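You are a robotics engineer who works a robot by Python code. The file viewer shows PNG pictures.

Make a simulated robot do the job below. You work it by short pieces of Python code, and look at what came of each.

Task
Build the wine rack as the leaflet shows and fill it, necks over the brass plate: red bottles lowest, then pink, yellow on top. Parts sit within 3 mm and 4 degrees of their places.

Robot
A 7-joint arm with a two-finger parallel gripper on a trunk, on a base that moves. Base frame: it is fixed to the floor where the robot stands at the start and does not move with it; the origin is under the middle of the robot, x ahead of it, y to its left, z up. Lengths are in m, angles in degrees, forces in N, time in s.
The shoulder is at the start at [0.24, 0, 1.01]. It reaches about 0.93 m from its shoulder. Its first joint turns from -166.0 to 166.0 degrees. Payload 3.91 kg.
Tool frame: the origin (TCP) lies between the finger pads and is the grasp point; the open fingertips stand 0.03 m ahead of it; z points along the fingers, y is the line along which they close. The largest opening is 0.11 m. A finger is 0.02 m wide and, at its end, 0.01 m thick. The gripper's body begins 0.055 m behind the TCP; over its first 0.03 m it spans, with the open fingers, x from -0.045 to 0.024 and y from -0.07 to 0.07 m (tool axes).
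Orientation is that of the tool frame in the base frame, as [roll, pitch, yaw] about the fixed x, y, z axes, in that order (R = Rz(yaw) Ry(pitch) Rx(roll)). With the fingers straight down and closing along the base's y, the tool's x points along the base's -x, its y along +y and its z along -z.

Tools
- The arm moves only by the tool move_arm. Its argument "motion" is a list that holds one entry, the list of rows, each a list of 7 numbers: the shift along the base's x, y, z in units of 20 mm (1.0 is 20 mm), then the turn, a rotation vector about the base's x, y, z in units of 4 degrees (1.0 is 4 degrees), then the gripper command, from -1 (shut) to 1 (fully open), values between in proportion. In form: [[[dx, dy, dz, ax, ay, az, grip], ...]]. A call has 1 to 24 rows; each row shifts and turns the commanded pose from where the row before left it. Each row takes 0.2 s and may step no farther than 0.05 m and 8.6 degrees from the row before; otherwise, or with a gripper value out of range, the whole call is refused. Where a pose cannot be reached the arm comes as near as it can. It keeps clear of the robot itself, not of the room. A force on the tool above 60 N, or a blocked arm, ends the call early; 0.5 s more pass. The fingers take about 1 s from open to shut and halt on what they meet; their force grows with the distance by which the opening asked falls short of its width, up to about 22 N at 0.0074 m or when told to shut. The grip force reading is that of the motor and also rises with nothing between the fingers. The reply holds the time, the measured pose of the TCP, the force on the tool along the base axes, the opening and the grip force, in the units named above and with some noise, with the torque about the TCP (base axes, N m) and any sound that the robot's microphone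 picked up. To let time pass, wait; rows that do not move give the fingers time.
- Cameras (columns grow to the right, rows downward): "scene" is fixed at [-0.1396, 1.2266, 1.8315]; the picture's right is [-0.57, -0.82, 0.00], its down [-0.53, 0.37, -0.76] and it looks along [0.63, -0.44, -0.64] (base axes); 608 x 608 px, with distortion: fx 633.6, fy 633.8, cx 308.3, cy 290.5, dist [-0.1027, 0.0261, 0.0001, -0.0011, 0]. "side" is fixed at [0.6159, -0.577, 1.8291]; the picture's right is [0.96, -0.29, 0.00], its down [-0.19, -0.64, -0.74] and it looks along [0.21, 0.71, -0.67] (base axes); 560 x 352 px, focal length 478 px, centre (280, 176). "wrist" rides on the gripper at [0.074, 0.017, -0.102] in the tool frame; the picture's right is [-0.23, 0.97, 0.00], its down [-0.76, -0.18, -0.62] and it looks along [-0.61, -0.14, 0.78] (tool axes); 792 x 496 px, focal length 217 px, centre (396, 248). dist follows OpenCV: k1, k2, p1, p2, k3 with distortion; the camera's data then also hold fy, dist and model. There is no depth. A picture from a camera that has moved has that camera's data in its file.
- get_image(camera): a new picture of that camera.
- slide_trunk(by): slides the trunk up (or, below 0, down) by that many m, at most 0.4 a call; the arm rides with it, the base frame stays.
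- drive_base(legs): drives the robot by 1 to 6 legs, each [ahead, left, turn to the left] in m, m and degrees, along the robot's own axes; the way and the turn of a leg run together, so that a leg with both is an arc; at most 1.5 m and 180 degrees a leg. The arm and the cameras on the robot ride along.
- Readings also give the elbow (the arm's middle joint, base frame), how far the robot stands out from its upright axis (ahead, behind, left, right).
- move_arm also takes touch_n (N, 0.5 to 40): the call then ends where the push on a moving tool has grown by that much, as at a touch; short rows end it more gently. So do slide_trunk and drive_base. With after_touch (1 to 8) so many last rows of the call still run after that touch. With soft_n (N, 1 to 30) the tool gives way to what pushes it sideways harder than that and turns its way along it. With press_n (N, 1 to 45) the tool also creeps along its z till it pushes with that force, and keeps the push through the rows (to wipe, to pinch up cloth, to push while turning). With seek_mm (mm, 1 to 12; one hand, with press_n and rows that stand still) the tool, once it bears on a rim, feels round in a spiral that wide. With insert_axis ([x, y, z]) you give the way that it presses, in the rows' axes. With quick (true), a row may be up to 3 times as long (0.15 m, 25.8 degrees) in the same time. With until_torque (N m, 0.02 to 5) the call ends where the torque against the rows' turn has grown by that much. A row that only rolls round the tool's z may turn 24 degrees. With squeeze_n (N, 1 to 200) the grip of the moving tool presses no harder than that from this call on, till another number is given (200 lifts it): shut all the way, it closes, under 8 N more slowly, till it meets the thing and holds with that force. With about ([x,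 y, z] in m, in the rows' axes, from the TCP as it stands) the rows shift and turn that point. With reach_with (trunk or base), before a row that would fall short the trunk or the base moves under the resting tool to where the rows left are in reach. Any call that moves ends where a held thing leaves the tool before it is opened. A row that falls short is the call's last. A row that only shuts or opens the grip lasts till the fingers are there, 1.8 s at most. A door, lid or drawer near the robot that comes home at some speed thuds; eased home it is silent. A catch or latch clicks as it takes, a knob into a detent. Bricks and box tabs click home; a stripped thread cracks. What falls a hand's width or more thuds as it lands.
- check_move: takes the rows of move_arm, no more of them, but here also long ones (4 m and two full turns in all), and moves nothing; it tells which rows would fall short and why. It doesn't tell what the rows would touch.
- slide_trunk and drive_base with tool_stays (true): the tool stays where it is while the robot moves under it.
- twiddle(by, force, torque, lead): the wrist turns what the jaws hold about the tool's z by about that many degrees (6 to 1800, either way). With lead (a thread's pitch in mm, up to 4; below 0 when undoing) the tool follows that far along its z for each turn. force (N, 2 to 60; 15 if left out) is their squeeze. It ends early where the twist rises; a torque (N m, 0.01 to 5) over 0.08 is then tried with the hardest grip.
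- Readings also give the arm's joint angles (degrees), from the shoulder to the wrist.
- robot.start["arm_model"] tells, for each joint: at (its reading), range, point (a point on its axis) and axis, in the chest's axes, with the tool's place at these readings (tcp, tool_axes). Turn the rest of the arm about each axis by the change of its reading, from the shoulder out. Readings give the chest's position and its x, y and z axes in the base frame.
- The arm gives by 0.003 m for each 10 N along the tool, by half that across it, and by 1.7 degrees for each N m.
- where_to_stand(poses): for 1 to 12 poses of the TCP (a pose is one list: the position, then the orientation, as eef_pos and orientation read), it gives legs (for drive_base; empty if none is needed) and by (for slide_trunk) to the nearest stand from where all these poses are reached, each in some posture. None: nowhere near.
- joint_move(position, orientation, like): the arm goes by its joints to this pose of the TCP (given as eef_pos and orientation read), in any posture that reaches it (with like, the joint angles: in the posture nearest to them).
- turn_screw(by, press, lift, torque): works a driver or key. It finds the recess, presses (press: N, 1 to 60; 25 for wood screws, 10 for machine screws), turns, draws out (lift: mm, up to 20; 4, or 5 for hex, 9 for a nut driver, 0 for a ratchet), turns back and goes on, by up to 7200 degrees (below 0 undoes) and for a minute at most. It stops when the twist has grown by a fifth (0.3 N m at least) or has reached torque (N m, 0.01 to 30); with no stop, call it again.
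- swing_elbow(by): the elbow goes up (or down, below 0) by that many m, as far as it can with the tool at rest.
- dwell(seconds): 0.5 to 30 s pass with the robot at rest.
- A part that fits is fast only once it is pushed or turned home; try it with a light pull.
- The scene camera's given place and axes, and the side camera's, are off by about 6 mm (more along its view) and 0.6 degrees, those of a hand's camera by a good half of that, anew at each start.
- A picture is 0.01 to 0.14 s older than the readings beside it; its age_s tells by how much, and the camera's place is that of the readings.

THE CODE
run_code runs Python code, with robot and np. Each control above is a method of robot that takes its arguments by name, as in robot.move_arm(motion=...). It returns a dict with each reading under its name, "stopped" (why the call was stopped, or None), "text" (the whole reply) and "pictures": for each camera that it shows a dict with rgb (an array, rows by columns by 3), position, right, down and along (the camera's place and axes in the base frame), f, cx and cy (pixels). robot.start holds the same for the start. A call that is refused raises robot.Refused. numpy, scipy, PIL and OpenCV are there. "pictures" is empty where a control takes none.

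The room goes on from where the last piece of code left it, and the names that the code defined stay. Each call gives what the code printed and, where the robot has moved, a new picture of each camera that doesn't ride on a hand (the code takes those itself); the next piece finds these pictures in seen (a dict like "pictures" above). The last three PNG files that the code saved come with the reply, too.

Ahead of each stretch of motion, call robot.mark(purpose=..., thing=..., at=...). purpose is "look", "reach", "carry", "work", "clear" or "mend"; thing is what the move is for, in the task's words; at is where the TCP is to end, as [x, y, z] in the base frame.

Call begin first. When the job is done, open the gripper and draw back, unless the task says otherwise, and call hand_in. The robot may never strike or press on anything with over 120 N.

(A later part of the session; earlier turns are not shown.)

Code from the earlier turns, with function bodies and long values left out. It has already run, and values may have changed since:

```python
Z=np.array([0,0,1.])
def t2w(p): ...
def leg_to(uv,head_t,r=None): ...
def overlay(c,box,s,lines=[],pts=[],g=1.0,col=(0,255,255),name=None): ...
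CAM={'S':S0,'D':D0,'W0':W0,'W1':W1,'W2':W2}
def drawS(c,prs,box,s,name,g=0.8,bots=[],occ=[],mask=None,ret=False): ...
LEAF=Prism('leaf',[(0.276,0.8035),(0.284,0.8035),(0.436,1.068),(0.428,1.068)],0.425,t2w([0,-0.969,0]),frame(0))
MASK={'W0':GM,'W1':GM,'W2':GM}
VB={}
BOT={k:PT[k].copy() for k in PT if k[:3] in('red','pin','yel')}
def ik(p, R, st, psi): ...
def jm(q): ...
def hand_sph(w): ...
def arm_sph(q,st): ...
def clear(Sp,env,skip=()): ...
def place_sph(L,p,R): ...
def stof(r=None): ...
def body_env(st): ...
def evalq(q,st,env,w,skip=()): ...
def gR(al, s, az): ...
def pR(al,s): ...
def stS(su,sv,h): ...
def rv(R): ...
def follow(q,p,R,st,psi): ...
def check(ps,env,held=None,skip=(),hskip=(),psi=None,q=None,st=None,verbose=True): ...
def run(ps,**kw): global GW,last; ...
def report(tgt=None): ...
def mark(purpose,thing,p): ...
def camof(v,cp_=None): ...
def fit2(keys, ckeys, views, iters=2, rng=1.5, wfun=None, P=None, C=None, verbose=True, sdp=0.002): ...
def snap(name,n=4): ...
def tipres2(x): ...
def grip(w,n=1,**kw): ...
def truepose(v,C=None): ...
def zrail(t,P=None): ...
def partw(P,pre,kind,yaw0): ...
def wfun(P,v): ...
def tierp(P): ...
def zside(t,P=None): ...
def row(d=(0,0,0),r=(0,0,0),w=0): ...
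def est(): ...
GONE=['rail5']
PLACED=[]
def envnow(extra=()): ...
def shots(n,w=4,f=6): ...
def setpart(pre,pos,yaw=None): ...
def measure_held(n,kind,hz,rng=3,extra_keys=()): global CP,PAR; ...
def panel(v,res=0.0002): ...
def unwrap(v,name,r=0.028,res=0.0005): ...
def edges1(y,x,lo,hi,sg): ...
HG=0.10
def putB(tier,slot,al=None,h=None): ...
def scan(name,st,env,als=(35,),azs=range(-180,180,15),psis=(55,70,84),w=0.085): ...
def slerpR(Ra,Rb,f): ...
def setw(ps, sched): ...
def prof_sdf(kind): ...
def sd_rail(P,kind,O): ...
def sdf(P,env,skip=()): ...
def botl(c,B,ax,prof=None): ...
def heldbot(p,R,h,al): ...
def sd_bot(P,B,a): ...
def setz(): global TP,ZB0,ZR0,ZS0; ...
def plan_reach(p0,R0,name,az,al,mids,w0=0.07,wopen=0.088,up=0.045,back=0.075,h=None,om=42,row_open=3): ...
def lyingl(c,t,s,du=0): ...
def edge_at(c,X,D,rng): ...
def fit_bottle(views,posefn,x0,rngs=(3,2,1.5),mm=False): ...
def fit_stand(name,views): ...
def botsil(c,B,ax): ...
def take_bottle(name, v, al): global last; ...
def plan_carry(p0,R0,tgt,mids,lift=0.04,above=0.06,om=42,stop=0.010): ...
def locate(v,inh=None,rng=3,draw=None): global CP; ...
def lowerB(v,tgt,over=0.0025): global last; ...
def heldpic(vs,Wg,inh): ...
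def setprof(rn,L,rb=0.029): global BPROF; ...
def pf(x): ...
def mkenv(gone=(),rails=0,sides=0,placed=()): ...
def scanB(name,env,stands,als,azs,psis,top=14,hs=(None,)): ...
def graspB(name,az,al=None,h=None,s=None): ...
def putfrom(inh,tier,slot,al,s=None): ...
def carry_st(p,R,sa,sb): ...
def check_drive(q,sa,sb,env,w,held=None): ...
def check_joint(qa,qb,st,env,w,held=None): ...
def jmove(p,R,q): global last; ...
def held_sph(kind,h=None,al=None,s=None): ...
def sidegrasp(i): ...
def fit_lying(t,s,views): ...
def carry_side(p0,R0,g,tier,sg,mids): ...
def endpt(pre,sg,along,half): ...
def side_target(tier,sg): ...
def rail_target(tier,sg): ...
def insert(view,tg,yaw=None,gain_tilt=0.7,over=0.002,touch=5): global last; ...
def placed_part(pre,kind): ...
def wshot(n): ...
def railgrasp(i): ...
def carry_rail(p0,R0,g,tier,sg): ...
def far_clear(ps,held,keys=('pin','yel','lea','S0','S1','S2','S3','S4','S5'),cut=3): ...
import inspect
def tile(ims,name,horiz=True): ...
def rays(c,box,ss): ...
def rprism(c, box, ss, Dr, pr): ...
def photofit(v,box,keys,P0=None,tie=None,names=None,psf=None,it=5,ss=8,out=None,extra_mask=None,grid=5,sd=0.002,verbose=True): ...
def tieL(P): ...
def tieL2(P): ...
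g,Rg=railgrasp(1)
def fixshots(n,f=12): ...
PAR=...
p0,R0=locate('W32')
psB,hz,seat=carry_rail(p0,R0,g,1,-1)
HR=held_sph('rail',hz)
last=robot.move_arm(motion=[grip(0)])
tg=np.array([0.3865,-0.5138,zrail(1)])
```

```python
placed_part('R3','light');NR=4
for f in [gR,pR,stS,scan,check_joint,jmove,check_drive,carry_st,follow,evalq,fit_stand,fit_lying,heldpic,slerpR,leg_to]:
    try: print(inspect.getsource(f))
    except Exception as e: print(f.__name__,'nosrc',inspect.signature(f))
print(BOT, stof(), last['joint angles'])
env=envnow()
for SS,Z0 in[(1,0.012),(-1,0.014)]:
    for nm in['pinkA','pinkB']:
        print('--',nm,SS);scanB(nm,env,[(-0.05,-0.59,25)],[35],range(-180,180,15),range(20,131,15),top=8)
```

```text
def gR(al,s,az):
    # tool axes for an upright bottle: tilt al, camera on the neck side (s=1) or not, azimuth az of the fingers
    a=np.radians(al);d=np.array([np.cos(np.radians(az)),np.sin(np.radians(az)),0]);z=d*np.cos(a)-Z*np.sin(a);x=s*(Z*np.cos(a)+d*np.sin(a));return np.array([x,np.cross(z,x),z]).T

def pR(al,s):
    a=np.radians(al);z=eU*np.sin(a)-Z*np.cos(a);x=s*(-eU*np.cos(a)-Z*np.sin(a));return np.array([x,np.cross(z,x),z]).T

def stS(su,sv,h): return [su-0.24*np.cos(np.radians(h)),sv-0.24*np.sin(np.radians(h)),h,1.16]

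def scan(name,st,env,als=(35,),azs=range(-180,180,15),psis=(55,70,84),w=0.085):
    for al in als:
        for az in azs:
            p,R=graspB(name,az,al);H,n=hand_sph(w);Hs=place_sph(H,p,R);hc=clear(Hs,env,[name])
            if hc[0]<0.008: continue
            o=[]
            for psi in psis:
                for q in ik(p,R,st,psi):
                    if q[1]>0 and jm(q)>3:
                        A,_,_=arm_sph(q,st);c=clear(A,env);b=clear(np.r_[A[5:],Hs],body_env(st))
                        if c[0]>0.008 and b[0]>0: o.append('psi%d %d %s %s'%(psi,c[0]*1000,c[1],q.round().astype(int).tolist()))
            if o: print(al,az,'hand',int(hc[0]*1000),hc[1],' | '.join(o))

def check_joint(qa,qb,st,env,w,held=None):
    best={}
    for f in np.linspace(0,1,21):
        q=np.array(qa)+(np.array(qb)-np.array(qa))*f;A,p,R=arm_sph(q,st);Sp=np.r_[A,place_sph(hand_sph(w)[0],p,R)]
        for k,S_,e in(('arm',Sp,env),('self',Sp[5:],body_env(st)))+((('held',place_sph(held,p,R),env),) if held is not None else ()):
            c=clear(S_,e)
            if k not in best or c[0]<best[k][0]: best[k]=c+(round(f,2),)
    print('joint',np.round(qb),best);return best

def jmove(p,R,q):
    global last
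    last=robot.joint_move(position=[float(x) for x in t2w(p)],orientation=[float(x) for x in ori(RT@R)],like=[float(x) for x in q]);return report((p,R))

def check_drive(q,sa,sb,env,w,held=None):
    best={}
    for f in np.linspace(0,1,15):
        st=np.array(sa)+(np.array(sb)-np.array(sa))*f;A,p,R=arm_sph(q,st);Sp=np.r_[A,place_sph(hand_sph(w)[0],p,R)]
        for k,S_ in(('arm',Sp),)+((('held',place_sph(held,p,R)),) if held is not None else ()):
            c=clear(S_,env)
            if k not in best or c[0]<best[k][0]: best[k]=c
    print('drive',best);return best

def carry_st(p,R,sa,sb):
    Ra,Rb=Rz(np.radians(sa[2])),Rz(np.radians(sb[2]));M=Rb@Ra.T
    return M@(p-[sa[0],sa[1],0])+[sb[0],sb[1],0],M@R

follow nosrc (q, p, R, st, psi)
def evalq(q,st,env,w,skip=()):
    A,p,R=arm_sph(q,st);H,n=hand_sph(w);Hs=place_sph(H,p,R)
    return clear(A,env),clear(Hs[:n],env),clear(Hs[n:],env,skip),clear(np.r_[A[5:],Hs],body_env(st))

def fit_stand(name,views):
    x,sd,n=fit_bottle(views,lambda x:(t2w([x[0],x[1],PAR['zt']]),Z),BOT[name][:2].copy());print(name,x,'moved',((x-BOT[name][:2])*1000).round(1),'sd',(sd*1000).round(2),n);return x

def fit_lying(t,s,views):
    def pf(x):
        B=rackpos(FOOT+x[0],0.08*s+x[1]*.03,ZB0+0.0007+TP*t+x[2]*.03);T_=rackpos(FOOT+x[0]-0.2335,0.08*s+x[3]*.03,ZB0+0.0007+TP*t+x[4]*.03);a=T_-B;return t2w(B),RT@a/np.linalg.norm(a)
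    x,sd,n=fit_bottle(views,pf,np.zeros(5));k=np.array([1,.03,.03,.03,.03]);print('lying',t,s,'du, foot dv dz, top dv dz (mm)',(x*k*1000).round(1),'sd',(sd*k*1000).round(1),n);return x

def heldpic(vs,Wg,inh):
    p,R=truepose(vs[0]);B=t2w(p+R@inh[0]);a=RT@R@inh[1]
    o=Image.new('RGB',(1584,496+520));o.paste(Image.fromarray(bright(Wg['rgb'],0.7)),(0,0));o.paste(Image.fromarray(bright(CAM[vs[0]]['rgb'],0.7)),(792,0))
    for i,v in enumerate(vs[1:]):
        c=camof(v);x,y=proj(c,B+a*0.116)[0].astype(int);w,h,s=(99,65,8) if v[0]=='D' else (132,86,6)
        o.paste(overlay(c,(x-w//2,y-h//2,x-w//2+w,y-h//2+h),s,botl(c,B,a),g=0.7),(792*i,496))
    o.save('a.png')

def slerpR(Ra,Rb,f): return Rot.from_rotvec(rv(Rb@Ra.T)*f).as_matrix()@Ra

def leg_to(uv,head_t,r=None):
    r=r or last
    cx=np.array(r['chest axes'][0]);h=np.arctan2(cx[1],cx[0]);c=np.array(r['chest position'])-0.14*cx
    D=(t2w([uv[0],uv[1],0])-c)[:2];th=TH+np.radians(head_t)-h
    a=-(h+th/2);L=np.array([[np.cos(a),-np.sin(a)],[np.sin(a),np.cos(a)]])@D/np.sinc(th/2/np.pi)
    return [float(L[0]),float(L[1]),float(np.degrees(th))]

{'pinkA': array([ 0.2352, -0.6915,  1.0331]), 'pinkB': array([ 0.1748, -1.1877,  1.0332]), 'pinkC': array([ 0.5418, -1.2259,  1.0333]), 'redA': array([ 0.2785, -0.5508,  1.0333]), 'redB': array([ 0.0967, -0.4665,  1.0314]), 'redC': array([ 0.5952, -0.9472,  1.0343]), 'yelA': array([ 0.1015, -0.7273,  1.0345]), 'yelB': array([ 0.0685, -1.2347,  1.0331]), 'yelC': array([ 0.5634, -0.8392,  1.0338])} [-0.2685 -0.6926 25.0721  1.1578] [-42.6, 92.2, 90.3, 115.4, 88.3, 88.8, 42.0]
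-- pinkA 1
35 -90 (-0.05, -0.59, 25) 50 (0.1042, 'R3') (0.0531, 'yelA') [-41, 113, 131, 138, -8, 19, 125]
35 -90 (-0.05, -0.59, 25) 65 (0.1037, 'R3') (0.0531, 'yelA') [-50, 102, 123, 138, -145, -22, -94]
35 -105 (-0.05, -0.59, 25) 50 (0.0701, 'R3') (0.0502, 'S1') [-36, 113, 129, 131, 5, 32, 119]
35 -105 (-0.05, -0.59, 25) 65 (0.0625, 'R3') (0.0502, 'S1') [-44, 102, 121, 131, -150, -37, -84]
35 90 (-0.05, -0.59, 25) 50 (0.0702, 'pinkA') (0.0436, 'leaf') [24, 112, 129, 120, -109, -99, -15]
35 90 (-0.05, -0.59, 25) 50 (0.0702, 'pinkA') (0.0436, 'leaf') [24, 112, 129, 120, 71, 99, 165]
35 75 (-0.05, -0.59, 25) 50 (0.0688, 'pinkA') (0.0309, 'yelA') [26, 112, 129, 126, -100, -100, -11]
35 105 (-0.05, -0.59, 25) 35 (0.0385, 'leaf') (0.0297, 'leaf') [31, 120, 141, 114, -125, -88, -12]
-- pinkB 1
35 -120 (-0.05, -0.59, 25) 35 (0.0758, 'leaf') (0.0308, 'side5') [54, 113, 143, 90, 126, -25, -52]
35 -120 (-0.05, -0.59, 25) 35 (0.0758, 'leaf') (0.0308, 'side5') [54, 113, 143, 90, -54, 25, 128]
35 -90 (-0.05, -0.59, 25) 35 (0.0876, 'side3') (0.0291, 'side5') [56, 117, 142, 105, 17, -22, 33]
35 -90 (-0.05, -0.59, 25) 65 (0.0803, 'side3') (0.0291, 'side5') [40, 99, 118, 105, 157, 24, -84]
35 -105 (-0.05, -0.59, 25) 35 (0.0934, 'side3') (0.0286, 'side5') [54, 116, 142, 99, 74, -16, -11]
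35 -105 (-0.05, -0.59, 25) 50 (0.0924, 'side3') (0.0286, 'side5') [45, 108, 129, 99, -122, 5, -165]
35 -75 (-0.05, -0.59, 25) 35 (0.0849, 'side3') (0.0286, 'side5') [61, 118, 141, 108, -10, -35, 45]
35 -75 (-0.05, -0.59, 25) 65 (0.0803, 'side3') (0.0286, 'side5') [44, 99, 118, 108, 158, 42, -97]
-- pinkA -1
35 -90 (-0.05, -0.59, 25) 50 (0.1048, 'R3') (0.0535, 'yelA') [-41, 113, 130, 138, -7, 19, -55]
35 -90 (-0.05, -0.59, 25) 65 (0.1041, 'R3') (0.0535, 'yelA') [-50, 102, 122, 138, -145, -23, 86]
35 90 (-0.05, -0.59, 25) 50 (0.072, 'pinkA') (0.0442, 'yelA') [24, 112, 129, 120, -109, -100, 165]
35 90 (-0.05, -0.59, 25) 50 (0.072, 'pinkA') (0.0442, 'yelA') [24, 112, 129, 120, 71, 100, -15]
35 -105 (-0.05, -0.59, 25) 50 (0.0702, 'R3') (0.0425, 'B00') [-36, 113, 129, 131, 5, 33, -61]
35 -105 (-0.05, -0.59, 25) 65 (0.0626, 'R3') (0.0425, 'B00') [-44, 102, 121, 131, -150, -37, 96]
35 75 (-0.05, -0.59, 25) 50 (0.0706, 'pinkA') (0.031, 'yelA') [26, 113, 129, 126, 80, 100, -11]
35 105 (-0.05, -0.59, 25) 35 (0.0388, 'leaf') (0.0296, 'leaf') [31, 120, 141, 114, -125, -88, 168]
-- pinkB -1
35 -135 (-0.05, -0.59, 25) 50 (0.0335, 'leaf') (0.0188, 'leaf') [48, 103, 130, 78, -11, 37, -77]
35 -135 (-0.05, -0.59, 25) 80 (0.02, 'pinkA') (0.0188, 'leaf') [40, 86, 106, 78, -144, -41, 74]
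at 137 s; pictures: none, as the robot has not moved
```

```python
SS,Z0=1,0.012
p0,R0=truepose('W34')
for az in(-90,-100,-110,-120):
    g,Rg=graspB('pinkA',az,35);pre=g-0.075*Rg[:,2]
    psA=plan_reach(p0,R0,'pinkA',az,35,[([0.315,-0.55,1.015],0.45)],w0=0.023,row_open=4)
    print(az,g,pre);r,qs=check(psA,envnow(),skip=['R3'])[:2]
    INH=(Rg.T@(np.r_[BOT['pinkA'][:2],PAR['zt']]-g),Rg.T@Z);TG=putfrom(INH,1,0,35)
    psB=plan_carry(g,Rg,TG,[([0.28,-0.64,1.03],0.15),([0.38,-0.56,1.09],0.65)],lift=0.05,above=0.05)
    r=check(psB,envnow(['pinkA']),held=held_sph('bot',HG,35),hskip=['table','R2','R3'],q=qs[-1])
print(TG[0])
```

```text
-90 [ 0.2352 -0.6817  0.9076] [ 0.2352 -0.6203  0.9506]
15 rows {'arm': (0.0436, 'rail0', 15.0), 'hand': (0.0149, 'pinkA', 15.0), 'fing': (0.0145, 'pinkA', 14.5), 'self': (0.1093, 'legs', 11.0), 'joint': (9.1, 4.0, 13.0), 'ok': True, 'step': np.float64(6.2)} end [-69.  59. 106. 138.  82.  65.  50.] psi 116
21 rows {'arm': (0.0436, 'rail0', 0.0), 'hand': (0.0557, 'R3', 21.0), 'fing': (0.0425, 'R2', 21.0), 'self': (0.1226, 'legs', 0.0), 'joint': (7.0, 4.0, 3.0), 'held': (0.0242, 'S1', 6.5), 'heldself': (0.136, '', 14.5), 'ok': True, 'step': np.float64(8.3)} end [-46.  90.  91. 121. 119.  67. 124.] psi 89
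-100 [ 0.2369 -0.6818  0.9076] [ 0.2476 -0.6213  0.9506]
15 rows {'arm': (0.0392, 'rail0', 15.0), 'hand': (0.0149, 'pinkA', 15.0), 'fing': (0.0145, 'pinkA', 14.5), 'self': (0.1353, 'legs', 11.0), 'joint': (14.0, 4.0, 14.5), 'ok': True, 'step': np.float64(6.1)} end [-63.  59. 102. 133.  76.  71.  58.] psi 116
21 rows {'arm': (0.0392, 'rail0', 0.0), 'hand': (0.0557, 'R3', 21.0), 'fing': (0.0425, 'R2', 21.0), 'self': (0.1419, 'legs', 0.0), 'joint': (11.9, 4.0, 3.0), 'held': (0.0231, 'S1', 7.0), 'heldself': (0.133, '', 13.0), 'ok': True, 'step': np.float64(7.8)} end [-46.  89.  90. 121. 120.  69. 125.] psi 91
-110 [ 0.2386 -0.6823  0.9076] [ 0.2596 -0.6246  0.9506]
16 rows {'arm': (0.0306, 'rail0', 16.0), 'hand': (0.0149, 'pinkA', 16.0), 'fing': (0.0145, 'pinkA', 14.0), 'self': (0.1574, 'legs', 13.0), 'joint': (18.7, 4.0, 16.0), 'ok': True, 'step': np.float64(5.9)} end [-58.  57.  99. 128.  72.  79.  64.] psi 118
20 rows {'arm': (0.0306, 'rail0', 0.0), 'hand': (0.0445, 'S1', 0.0), 'fing': (0.0425, 'R2', 20.0), 'self': (0.158, 'legs', 0.0), 'joint': (16.6, 4.0, 3.0), 'held': (0.0232, 'S1', 6.5), 'heldself': (0.125, '', 12.5), 'ok': True, 'step': np.float64(8.3)} end [-46.  83.  87. 121. 122.  73. 127.] psi 97
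-120 [ 0.2401 -0.683   0.9076] [ 0.2708 -0.6298  0.9506]
16 rows {'arm': (0.0205, 'rail0', 16.0), 'hand': (0.0149, 'pinkA', 16.0), 'fing': (0.0145, 'pinkA', 15.5), 'self': (0.1782, 'legs', 16.0), 'joint': (22.1, 6.0, 10.0), 'ok': True, 'step': np.float64(5.7)} end [-51.  57.  96. 124.  69.  86.  70.] psi 118
20 rows {'arm': (0.0205, 'rail0', 0.0), 'hand': (0.0327, 'S1', 0.0), 'fing': (0.0425, 'R2', 20.0), 'self': (0.1782, 'legs', 0.0), 'joint': (15.5, 6.0, 11.0), 'held': (0.0222, 'S1', 6.5), 'heldself': (0.112, '', 13.5), 'ok': True, 'step': np.float64(8.3)} end [-46.  76.  83. 121. 125.  79. 131.] psi 105
[ 0.4734 -0.5138  0.9724]
at 137 s; pictures: none, as the robot has not moved
```

```python
az=-100
g,Rg=graspB('pinkA',az,35)
psA=plan_reach(p0,R0,'pinkA',az,35,[([0.315,-0.55,1.015],0.45)],w0=0.023,row_open=4)
mark('clear','light rail',p0)
last=robot.move_arm(motion=[grip(0.023)]);report()
mark('reach','pink bottle',g)
run(psA)
p0,R0=wshot(35);vs=fixshots(35,8)
x=fit_stand('pinkA',['W35']+vs)
print(p0-g,np.degrees(rv(R0@Rg.T)))
overlay(camof('W35'),(0,0,792,496),1.6,botl(camof('W35'),t2w([x[0],x[1],PAR['zt']]),Z),g=0.7,name='a.png')
```

```text
t 137.9 at [ 0.3857 -0.5118  0.9594] F [ 0.2 -0.2  0. ] T [-0.01  0.   -0.02] w 0.0231 g 0.0 stop None
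    q [-42.6, 92.2, 90.3, 115.4, 88.3, 88.8, 42.0] psi 88 shz 1.1578 []
t 141.4 at [ 0.2354 -0.6818  0.908 ] err mm [-1.5  0.1  0.4] deg [0.14 0.13 0.25] F [-0.1 -0.8  0.7] T [ 0.01  0.01 -0.01] w 0.0882 g 0.0 stop None
    q [-63.7, 57.0, 102.1, 133.3, 77.0, 72.2, 57.3] psi 118 shz 1.1581 []
W35 538 0.30; 
W35_0 -0.23(0.19), W35_1 -0.31(0.10), W35_2 0.08(0.10), W35_3 0.06(0.03), W35_4 -0.04(0.03), W35_5 0.02(0.03)
pinkA [ 0.2349 -0.6918] moved [-0.3 -0.3] sd [0.07 0.12] [('W35', 52), ('S35', 56), ('D35', 44)]
[-0.0016 -0.0001  0.0005] [0.1985 0.0855 0.2718]
at 141 s; pictures: scene, side, a.png
```

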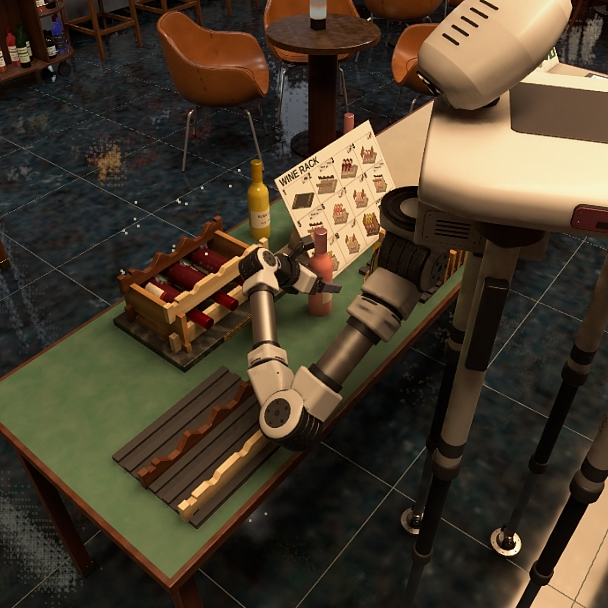

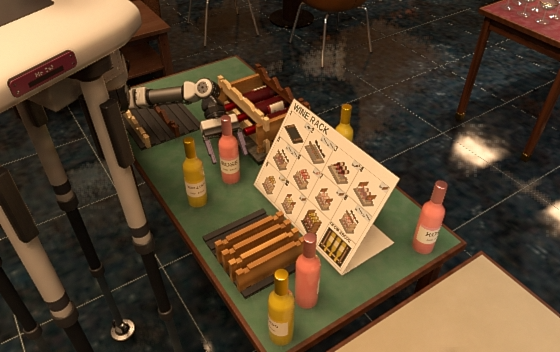

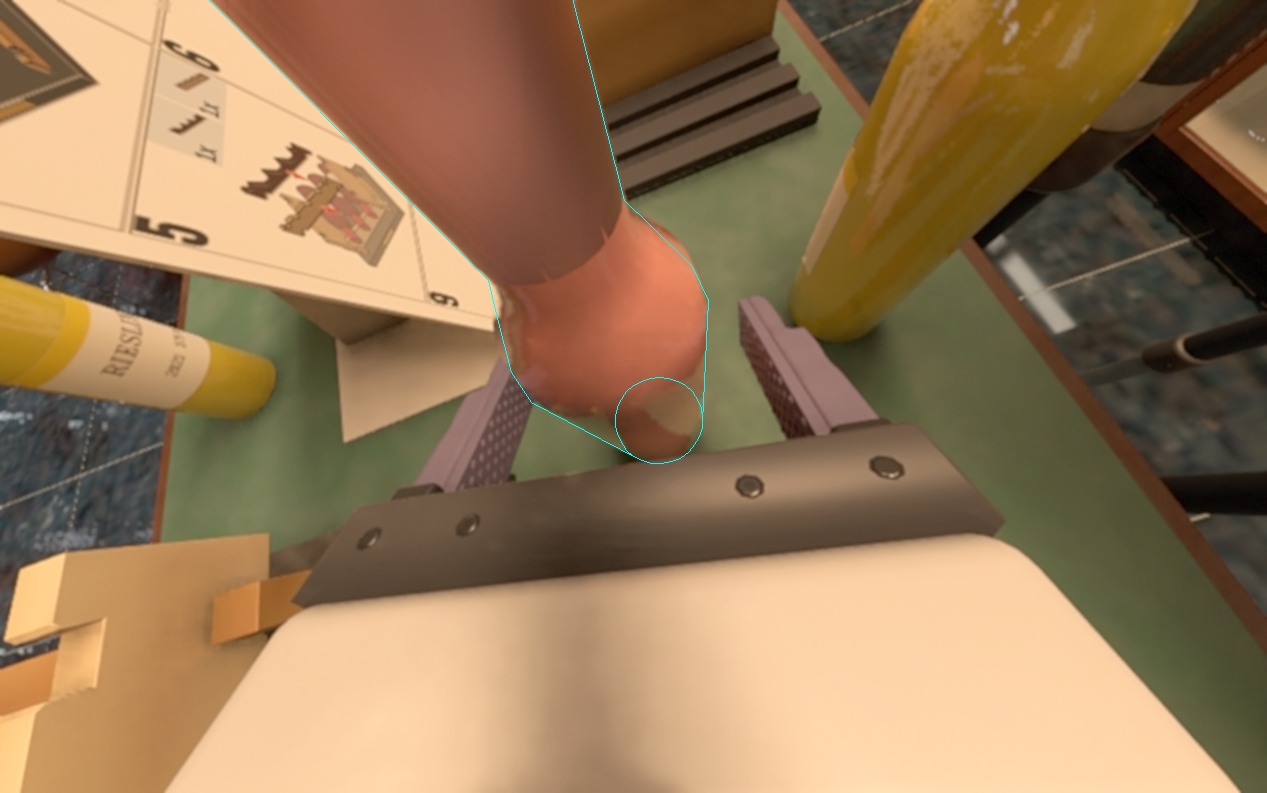

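```python
BOT['pinkA'][:2]=x;GW=0.088
mark('reach','pink bottle',p0)
p0,R0,INH=take_bottle('pinkA','W35',35);print(INH)
snap('Wg');Wg=CAM['Wg']
GONE.append('pinkA');TG=putfrom(INH,1,0,35);HB=held_sph('bot',HG,35)
psB=plan_carry(p0,R0,TG,[([0.275,-0.645,1.045],0.15),([0.38,-0.56,1.095],0.65)],lift=0.05,above=0.05)
r=check(psB,envnow(),held=HB,hskip=['table','R2','R3'])[0]
assert r['ok'] and r['held'][0]>0.015 and r['arm'][0]>0.02 and last['gripper_width']>0.05
mark('carry','pink bottle',TG[0])
run(psB)
vs=shots(36);p,R=locate('W36',INH);print(p-TG[0],np.degrees(rv(R@TG[1].T)));heldpic(vs,Wg,INH)
```

```text
t 142.6 at [ 0.2364 -0.6836  0.9074] F [ 0.1 -0.8 -0.3] T [0.02 0.06 0.  ] w 0.0575 g 22.5 stop None
    q [-63.4, 57.0, 102.0, 133.1, 76.8, 72.4, 57.4] psi 118 shz 1.1581 []
(array([-0.0821, -0.    ,  0.0699]), array([ 0.8173,  0.0021, -0.5762]))
21 rows {'arm': (0.0356, 'rail0', 0.0), 'hand': (0.0558, 'R3', 21.0), 'fing': (0.0428, 'R2', 21.0), 'self': (0.1382, 'legs', 0.5), 'joint': (11.3, 4.0, 3.0), 'held': (0.0335, 'S1', 7.0), 'heldself': (0.131, '', 13.5), 'ok': True, 'step': np.float64(8.0)} end [-46.  87.  90. 122. 120.  70. 125.] psi 93
t 147.2 at [ 0.4741 -0.5119  0.9806] err mm [ 1.2  2.1 -1.8] deg [ 0.32  0.34 -0.09] F [-0.9 -0.8 -6.5] T [-0.    0.09 -0.02] w 0.0575 g 22.0 stop None
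    q [-45.8, 81.3, 86.9, 121.1, 123.0, 74.7, 128.5] psi 99 shz 1.1609 []
W36 624 0.18; 
W36_0 1.19(0.03), W36_1 -0.95(0.11), W36_2 -0.38(0.05), W36_3 -0.06(0.02), W36_4 -0.09(0.02), W36_5 -0.14(0.02)
[0.0025 0.0009 0.0081] [ 0.2546  0.2519 -0.2359]
at 147 s; pictures: scene, side, a.png
```

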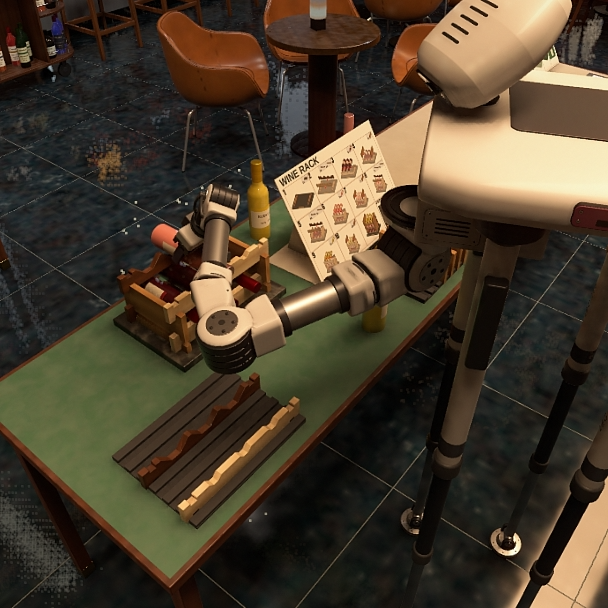

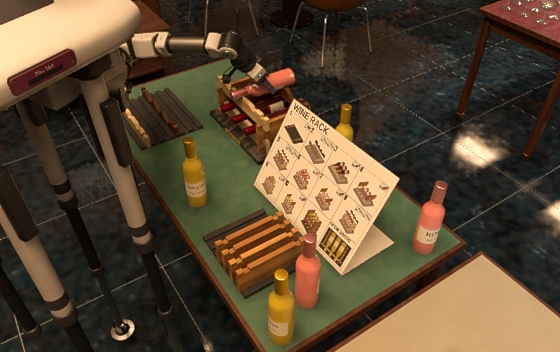

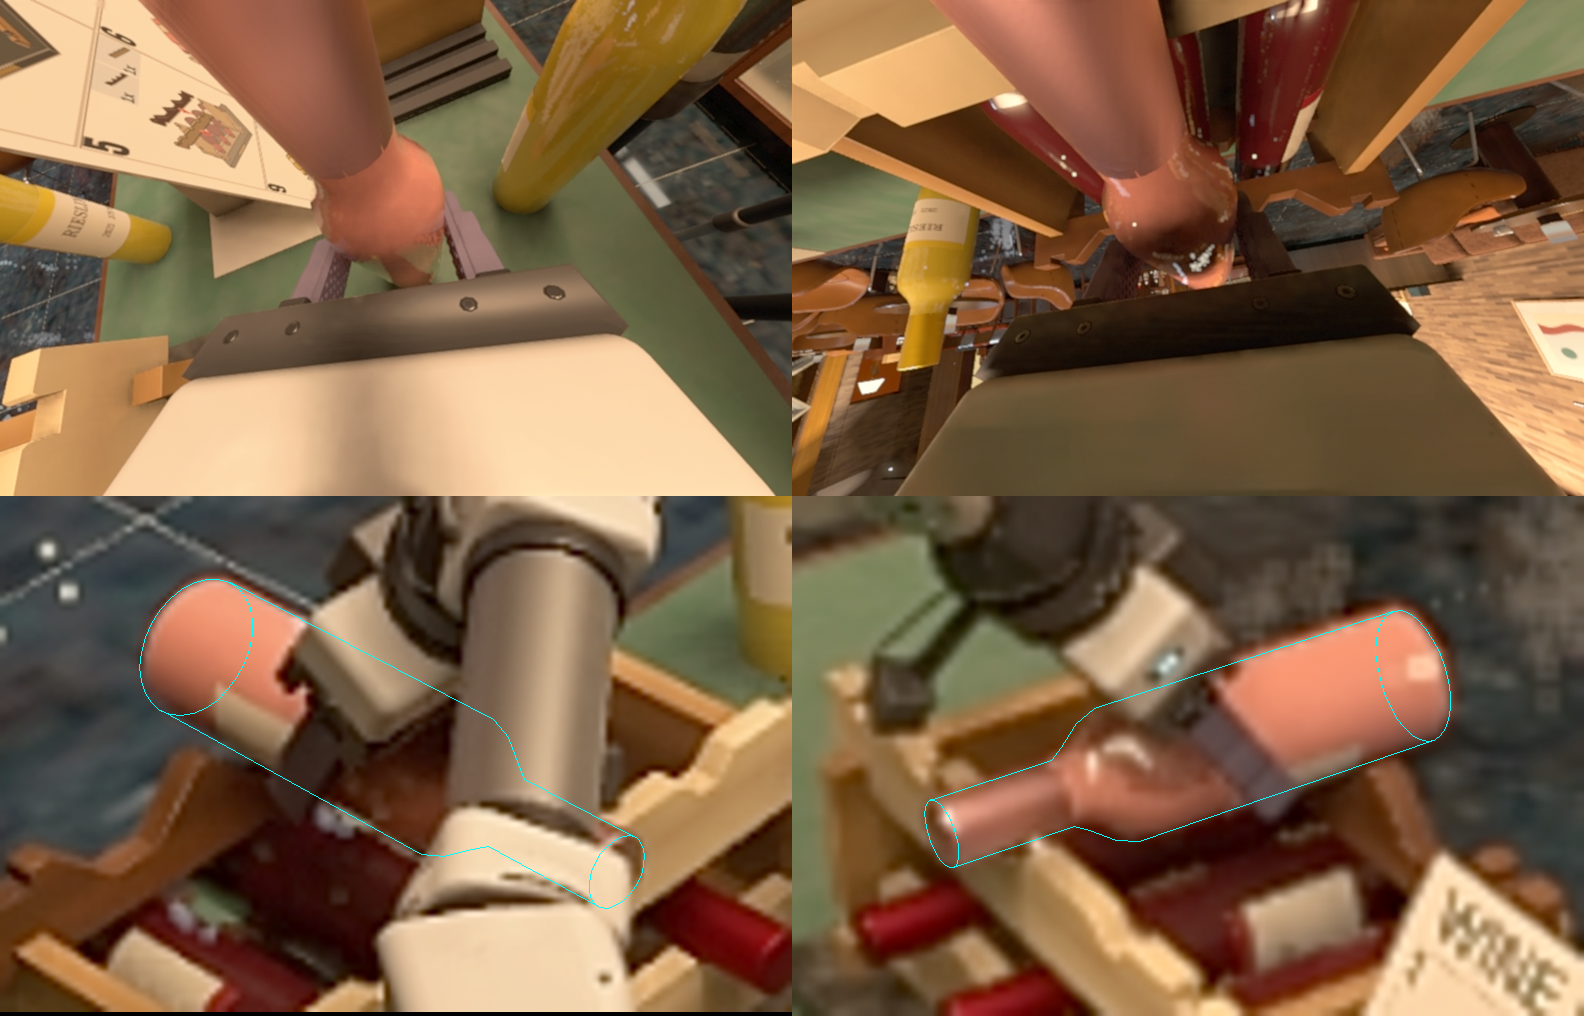

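```python
mark('carry','pink bottle',TG[0])
lowerB('W36',TG)
vs=shots(37);p,R=locate('W37',INH);print(p-TG[0],np.degrees(rv(R@TG[1].T)))
fit_lying(1,0,vs[1:]);heldpic(vs,Wg,INH)
```

```text
shift [-2.4561 -0.8563 -8.069 ] turn [-0.2546 -0.2519  0.2359]
t 148.4 at [ 0.4726 -0.514   0.9731] err mm [-0.3  0.1  0.7] deg [-0.17 -0.15  0.05] F [-0.3  2.3 -0.2] T [ 0.01  0.14 -0.09] w 0.0575 g 22.3 stop None
    q [-46.4, 80.5, 88.0, 121.7, 124.4, 74.0, 127.7] psi 99 shz 1.1611 []
W37 635 0.15; 
W37_0 -0.23(0.03), W37_1 0.82(0.08), W37_2 -0.89(0.03), W37_3 -0.03(0.02), W37_4 -0.03(0.02), W37_5 -0.10(0.01)
[-0.0006  0.0007 -0.0001] [-0.2078 -0.1819 -0.0518]
lying 1 0 du, foot dv dz, top dv dz (mm) [ 8.2  0.  -0.1 -0.1  0. ] sd [0.5 0.2 0.3 0.3 0.3] [('S37', 16), ('D37', 63)]
at 148 s; pictures: scene, side, a.png
```

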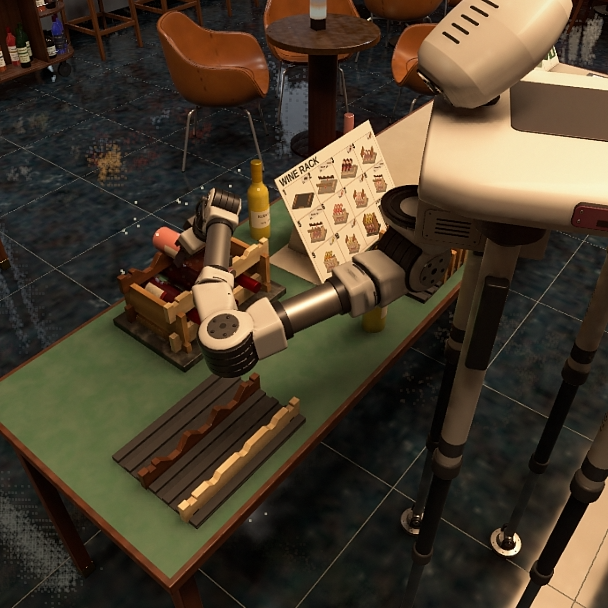

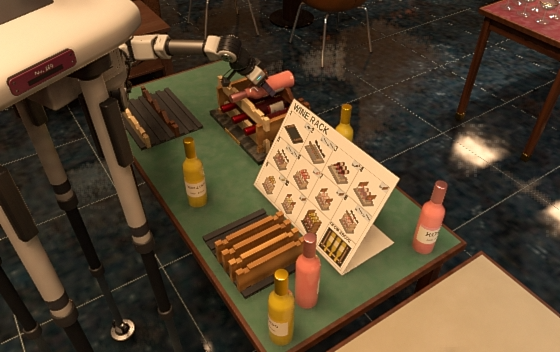

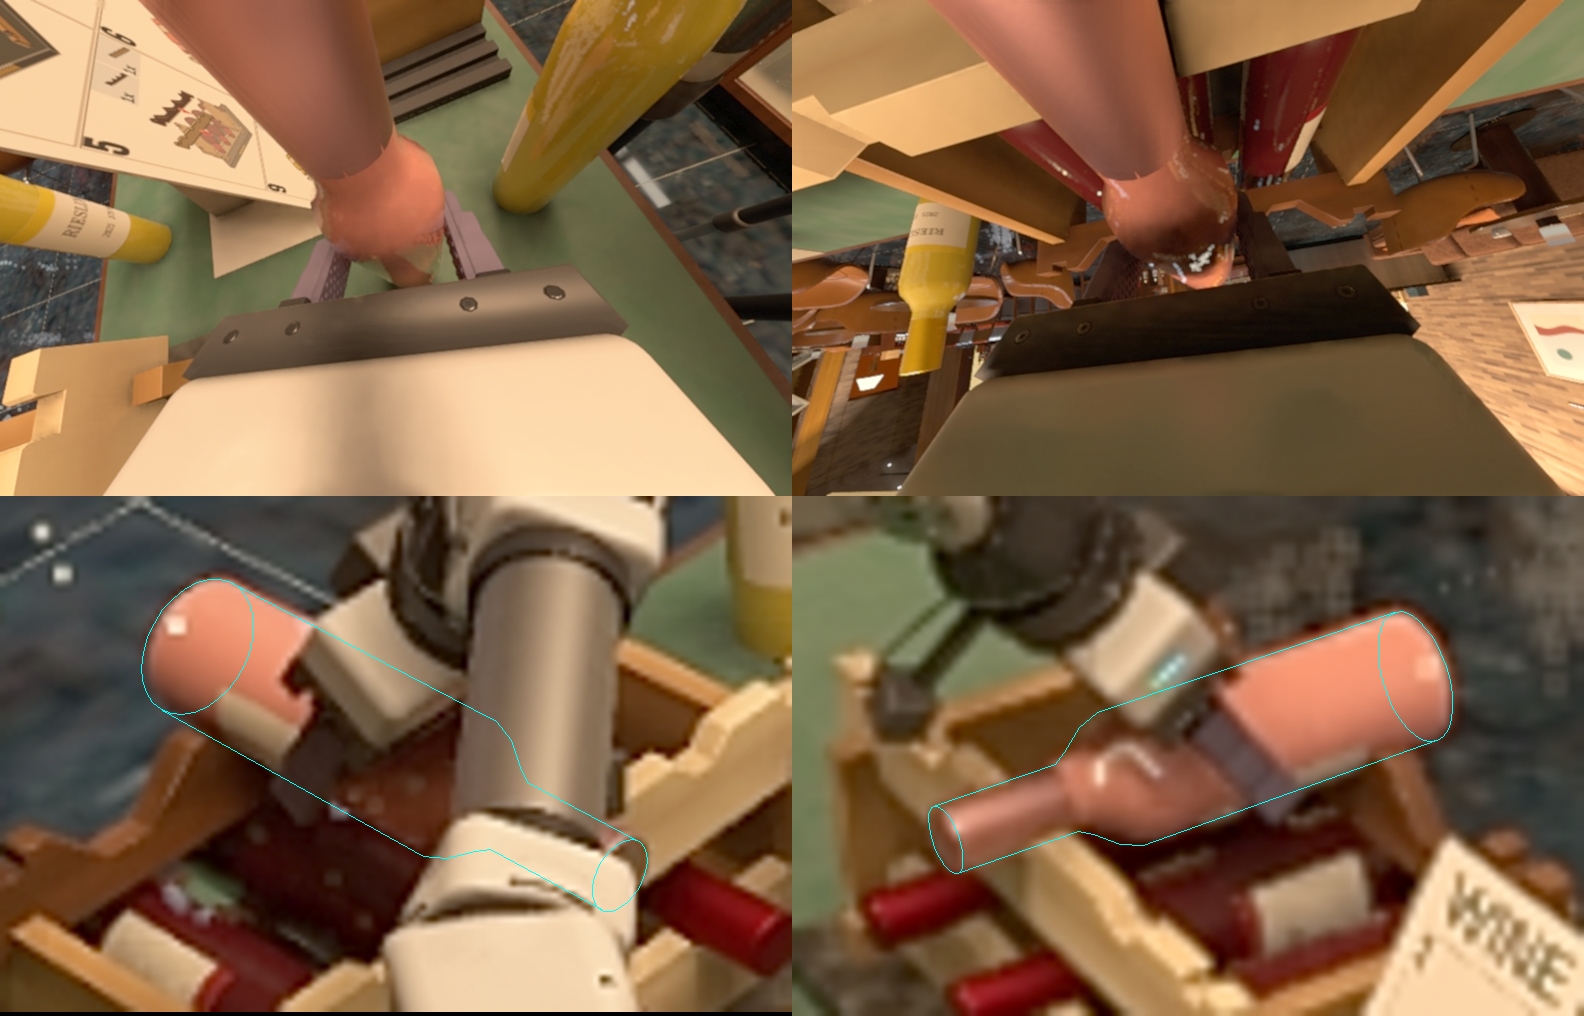

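```python
PLACED.append((1,0));env=envnow();stn=stof()
for SS,Z0 in[(1,0.012)]:
  for al in(35,):
    for az in range(-135,-14,10):
        p,R=graspB('pinkB',az,al);Hs=place_sph(hand_sph(0.088)[0],p,R);hc=clear(Hs,env,['pinkB']);o=[]
        for psi in(60,75,90,105):
            for q in ik(p,R,stn,psi):
                if q[1]>0 and q[5]>0 and jm(q)>0:
                    A,_,_=arm_sph(q,stn);c=clear(A,env);b=clear(np.r_[A[5:],Hs],body_env(stn));o.append('psi%d %d %s self%d %s'%(psi,c[0]*1000,c[1],b[0]*1000,q.round().astype(int).tolist()))
        print(al,az,hc,'\n    '.join(['']+o))
```

```text
35 -135 (0.0367, 'side5') 
    psi60 31 leaf self187 [45, 98, 122, 78, 5, 37, 93]
    psi75 28 leaf self218 [41, 89, 110, 78, 28, 40, 78]
    psi90 27 leaf self246 [38, 80, 98, 78, 48, 46, 67]
    psi105 26 leaf self239 [38, 70, 87, 78, 64, 53, 60]
35 -125 (0.0323, 'side5') 
    psi60 51 leaf self191 [42, 99, 122, 86, 6, 24, 87]
    psi75 47 leaf self225 [38, 90, 110, 86, 37, 28, 64]
    psi90 39 leaf self253 [35, 80, 99, 86, 59, 35, 51]
    psi105 25 leaf self249 [34, 70, 89, 86, 75, 45, 45]
35 -115 (0.0298, 'side5') 
    psi60 72 leaf self193 [41, 100, 121, 93, 12, 11, 75]
    psi75 66 leaf self228 [36, 91, 111, 93, 58, 17, 37]
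    psi90 41 leaf self258 [33, 80, 101, 93, 78, 28, 27]
    psi105 28 leaf self254 [32, 69, 90, 93, 90, 38, 25]
35 -105 (0.0286, 'side5') 
    psi60 84 side3 self192 [40, 101, 121, 99, 129, 4, -49]
    psi75 72 leaf self228 [35, 91, 111, 99, 106, 14, -15]
    psi90 46 leaf self259 [32, 80, 102, 99, 107, 25, -6]
    psi105 33 leaf self256 [31, 69, 92, 99, 110, 36, 1]
35 -95 (0.0287, 'side5') 
    psi60 80 side3 self188 [41, 102, 122, 103, 162, 16, -88]
    psi75 79 leaf self226 [36, 92, 112, 103, 140, 22, -56]
    psi90 52 leaf self258 [32, 80, 102, 103, 132, 30, -37]
    psi105 38 leaf self256 [31, 69, 94, 103, 130, 39, -23]
35 -85 (0.0287, 'side5') 
    psi60 80 side3 self181 [43, 103, 122, 106, 163, 28, -97]
    psi75 80 side3 self220 [38, 92, 112, 106, 153, 33, -75]
    psi90 59 leaf self244 [34, 80, 103, 106, 147, 39, -57]
    psi105 43 leaf self240 [32, 69, 95, 106, 145, 46, -42]
35 -75 (0.0286, 'side5') 
    psi60 80 side3 self171 [46, 103, 122, 108, 160, 40, -103]
    psi75 80 side3 self212 [41, 92, 112, 108, 157, 45, -86]
    psi90 69 leaf self227 [37, 80, 103, 108, 155, 50, -71]
    psi105 52 leaf self223 [35, 68, 95, 108, 155, 55, -57]
35 -65 (0.0275, 'yelB') 
    psi60 81 side3 self160 [50, 103, 122, 108, 156, 51, -108]
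    psi75 80 side3 self201 [45, 92, 112, 108, 157, 56, -94]
    psi90 71 leaf self216 [41, 80, 103, 108, 159, 61, -81]
    psi105 52 yelA self212 [39, 68, 95, 108, 162, 65, -68]
35 -55 (0.0246, 'yelB') 
    psi60 81 side4 self147 [54, 103, 122, 107, 151, 61, -113]
    psi75 80 side4 self189 [49, 92, 112, 107, 155, 67, -101]
    psi90 67 yelA self212 [45, 80, 103, 107, 159, 71, -89]
35 -45 (0.019, 'yelB') 
    psi60 81 side4 self135 [59, 102, 122, 104, 145, 70, -117]
    psi75 80 side4 self177 [54, 92, 112, 104, 151, 76, -106]
    psi90 57 yelA self210 [50, 80, 103, 104, 158, 81, -96]
35 -35 (0.01, 'yelB') 
    psi60 77 yelB self124 [63, 101, 121, 99, 139, 77, -121]
    psi75 79 yelB self165 [58, 91, 111, 99, 147, 84, -112]
    psi90 49 yelA self194 [55, 80, 102, 99, 156, 90, -102]
35 -25 (-0.0012, 'yelB') 
    psi60 57 yelB self114 [68, 101, 121, 94, 132, 84, -125]
    psi75 58 yelB self155 [63, 91, 111, 94, 142, 91, -117]
    psi90 43 yelA self177 [60, 80, 101, 94, 153, 97, -107]
35 -15 (-0.0157, 'yelB') 
    psi60 36 yelB self106 [72, 99, 122, 87, 126, 89, -128]
    psi75 37 yelB self146 [68, 90, 110, 87, 138, 97, -121]
    psi90 38 yelB self160 [65, 80, 100, 87, 150, 103, -112]
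    psi105 -3 yelA self154 [64, 70, 89, 87, 163, 107, -102]
at 148 s; pictures: none, as the robot has not moved
```

```python
p0,R0=truepose('W37');SS,Z0=1,0.012
for az in(-120,-110,-100,-90,-80):
    g,Rg=graspB('pinkB',az,35)
    psA=plan_reach(p0,R0,'pinkB',az,35,[([0.38,-0.60,1.10],0.25),([0.25,-0.77,1.12],0.7),([0.205,-0.98,1.04],1.0)],w0=0.07,up=0.055,row_open=5)
    print(az,g);r,qs=check(psA,envnow(),skip=['B10'])[:2]
    INH2=(Rg.T@(np.r_[BOT['pinkB'][:2],PAR['zt']]-g),Rg.T@Z);TG2=putfrom(INH2,1,1,35)
    psB=plan_carry(g,Rg,TG2,[([0.19,-1.15,1.02],0.0),([0.22,-0.93,1.09],0.0),([0.27,-0.70,1.13],0.25),([0.40,-0.51,1.11],0.75)],lift=0.05,above=0.055)
    r=check(psB,envnow(['pinkB']),held=HB,hskip=['table','R2','R3','B10'],q=qs[-1])
```

```text
-120 [ 0.1797 -1.1792  0.9076]
28 rows {'arm': (0.0304, 'leaf', 27.0), 'hand': (0.0149, 'pinkB', 28.0), 'fing': (0.0145, 'pinkB', 27.5), 'self': (0.1947, 'torso', 14.0), 'joint': (19.2, 6.0, 8.5), 'ok': True, 'step': np.float64(8.6)} end [33. 74. 94. 90. 77. 37. 37.] psi 99
29 rows {'arm': (0.0305, 'leaf', 0.0), 'hand': (0.0308, 'side5', 0.0), 'fing': (0.0312, 'B10', 29.0), 'self': (0.1958, 'legs', 29.0), 'joint': (14.2, 6.0, 19.5), 'held': (0.0356, 'S0', 29.0), 'heldself': (0.107, '', 22.0), 'ok': True, 'step': np.float64(9.2)} end [-54.  77.  84. 117. 120.  73. 142.] psi 104
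-110 [ 0.1782 -1.1785  0.9076]
28 rows {'arm': (0.0345, 'leaf', 28.0), 'hand': (0.0149, 'pinkB', 28.0), 'fing': (0.0145, 'pinkB', 27.5), 'self': (0.1894, 'torso', 14.0), 'joint': (16.8, 4.0, 14.5), 'ok': True, 'step': np.float64(8.9)} end [31. 73. 95. 96. 97. 32. 12.] psi 99
30 rows {'arm': (0.0345, 'leaf', 0.0), 'hand': (0.0291, 'side5', 0.0), 'fing': (0.0312, 'B10', 30.0), 'self': (0.1937, 'legs', 30.0), 'joint': (11.6, 6.0, 20.5), 'held': (0.0356, 'S0', 30.0), 'heldself': (0.102, '', 23.5), 'ok': True, 'step': np.float64(9.8)} end [-53.  72.  80. 117. 122.  77. 145.] psi 110
-100 [ 0.1765 -1.1781  0.9076]
28 rows {'arm': (0.0351, 'B10', 21.5), 'hand': (0.0149, 'pinkB', 28.0), 'fing': (0.0145, 'pinkB', 27.5), 'self': (0.1848, 'torso', 14.0), 'joint': (12.8, 4.0, 15.5), 'ok': True, 'step': np.float64(9.3)} end [ 31.  72.  95. 101. 120.  34. -14.] psi 101
30 rows {'arm': (0.038, 'leaf', 0.0), 'hand': (0.0285, 'side5', 0.0), 'fing': (0.0312, 'B10', 30.0), 'self': (0.1921, 'legs', 30.0), 'joint': (10.3, 6.0, 21.0), 'held': (0.0356, 'S0', 30.0), 'heldself': (0.099, '', 24.0), 'ok': True, 'step': np.float64(10.3)} end [-53.  69.  78. 117. 124.  80. 147.] psi 114
-90 [ 0.1748 -1.1779  0.9076]
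29 rows {'arm': (0.0209, 'B10', 22.0), 'hand': (0.0149, 'pinkB', 29.0), 'fing': (0.0145, 'pinkB', 28.5), 'self': (0.1778, 'torso', 18.0), 'joint': (8.8, 4.0, 16.5), 'ok': True, 'step': np.float64(11.3)} end [ 31.  65.  92. 105. 138.  44. -30.] psi 109
31 rows {'arm': (0.0291, 'B10', 8.0), 'hand': (0.0291, 'side5', 0.0), 'fing': (0.0312, 'B10', 31.0), 'self': (0.1739, 'torso', 10.0), 'joint': (8.3, 4.0, 11.5), 'held': (0.0356, 'S0', 31.0), 'heldself': (0.097, '', 25.0), 'ok': True, 'step': np.float64(10.4)} end [-52.  66.  76. 117. 125.  82. 149.] psi 117
-80 [ 0.1731 -1.1781  0.9076]
29 rows {'arm': (0.0183, 'B10', 21.5), 'hand': (0.0149, 'pinkB', 29.0), 'fing': (0.0145, 'pinkB', 28.5), 'self': (0.1574, 'torso', 18.0), 'joint': (5.0, 4.0, 17.0), 'ok': True, 'step': np.float64(12.7)} end [ 33.  63.  91. 107. 151.  53. -44.] psi 112
31 rows {'arm': (0.0221, 'B10', 8.0), 'hand': (0.0285, 'side5', 0.0), 'fing': (0.0312, 'B10', 31.0), 'self': (0.1506, 'torso', 10.0), 'joint': (4.1, 4.0, 11.5), 'held': (0.0356, 'S0', 31.0), 'heldself': (0.102, '', 25.0), 'ok': True, 'step': np.float64(11.4)} end [-52.  68.  77. 117. 124.  81. 148.] psi 115
at 148 s; pictures: none, as the robot has not moved
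```

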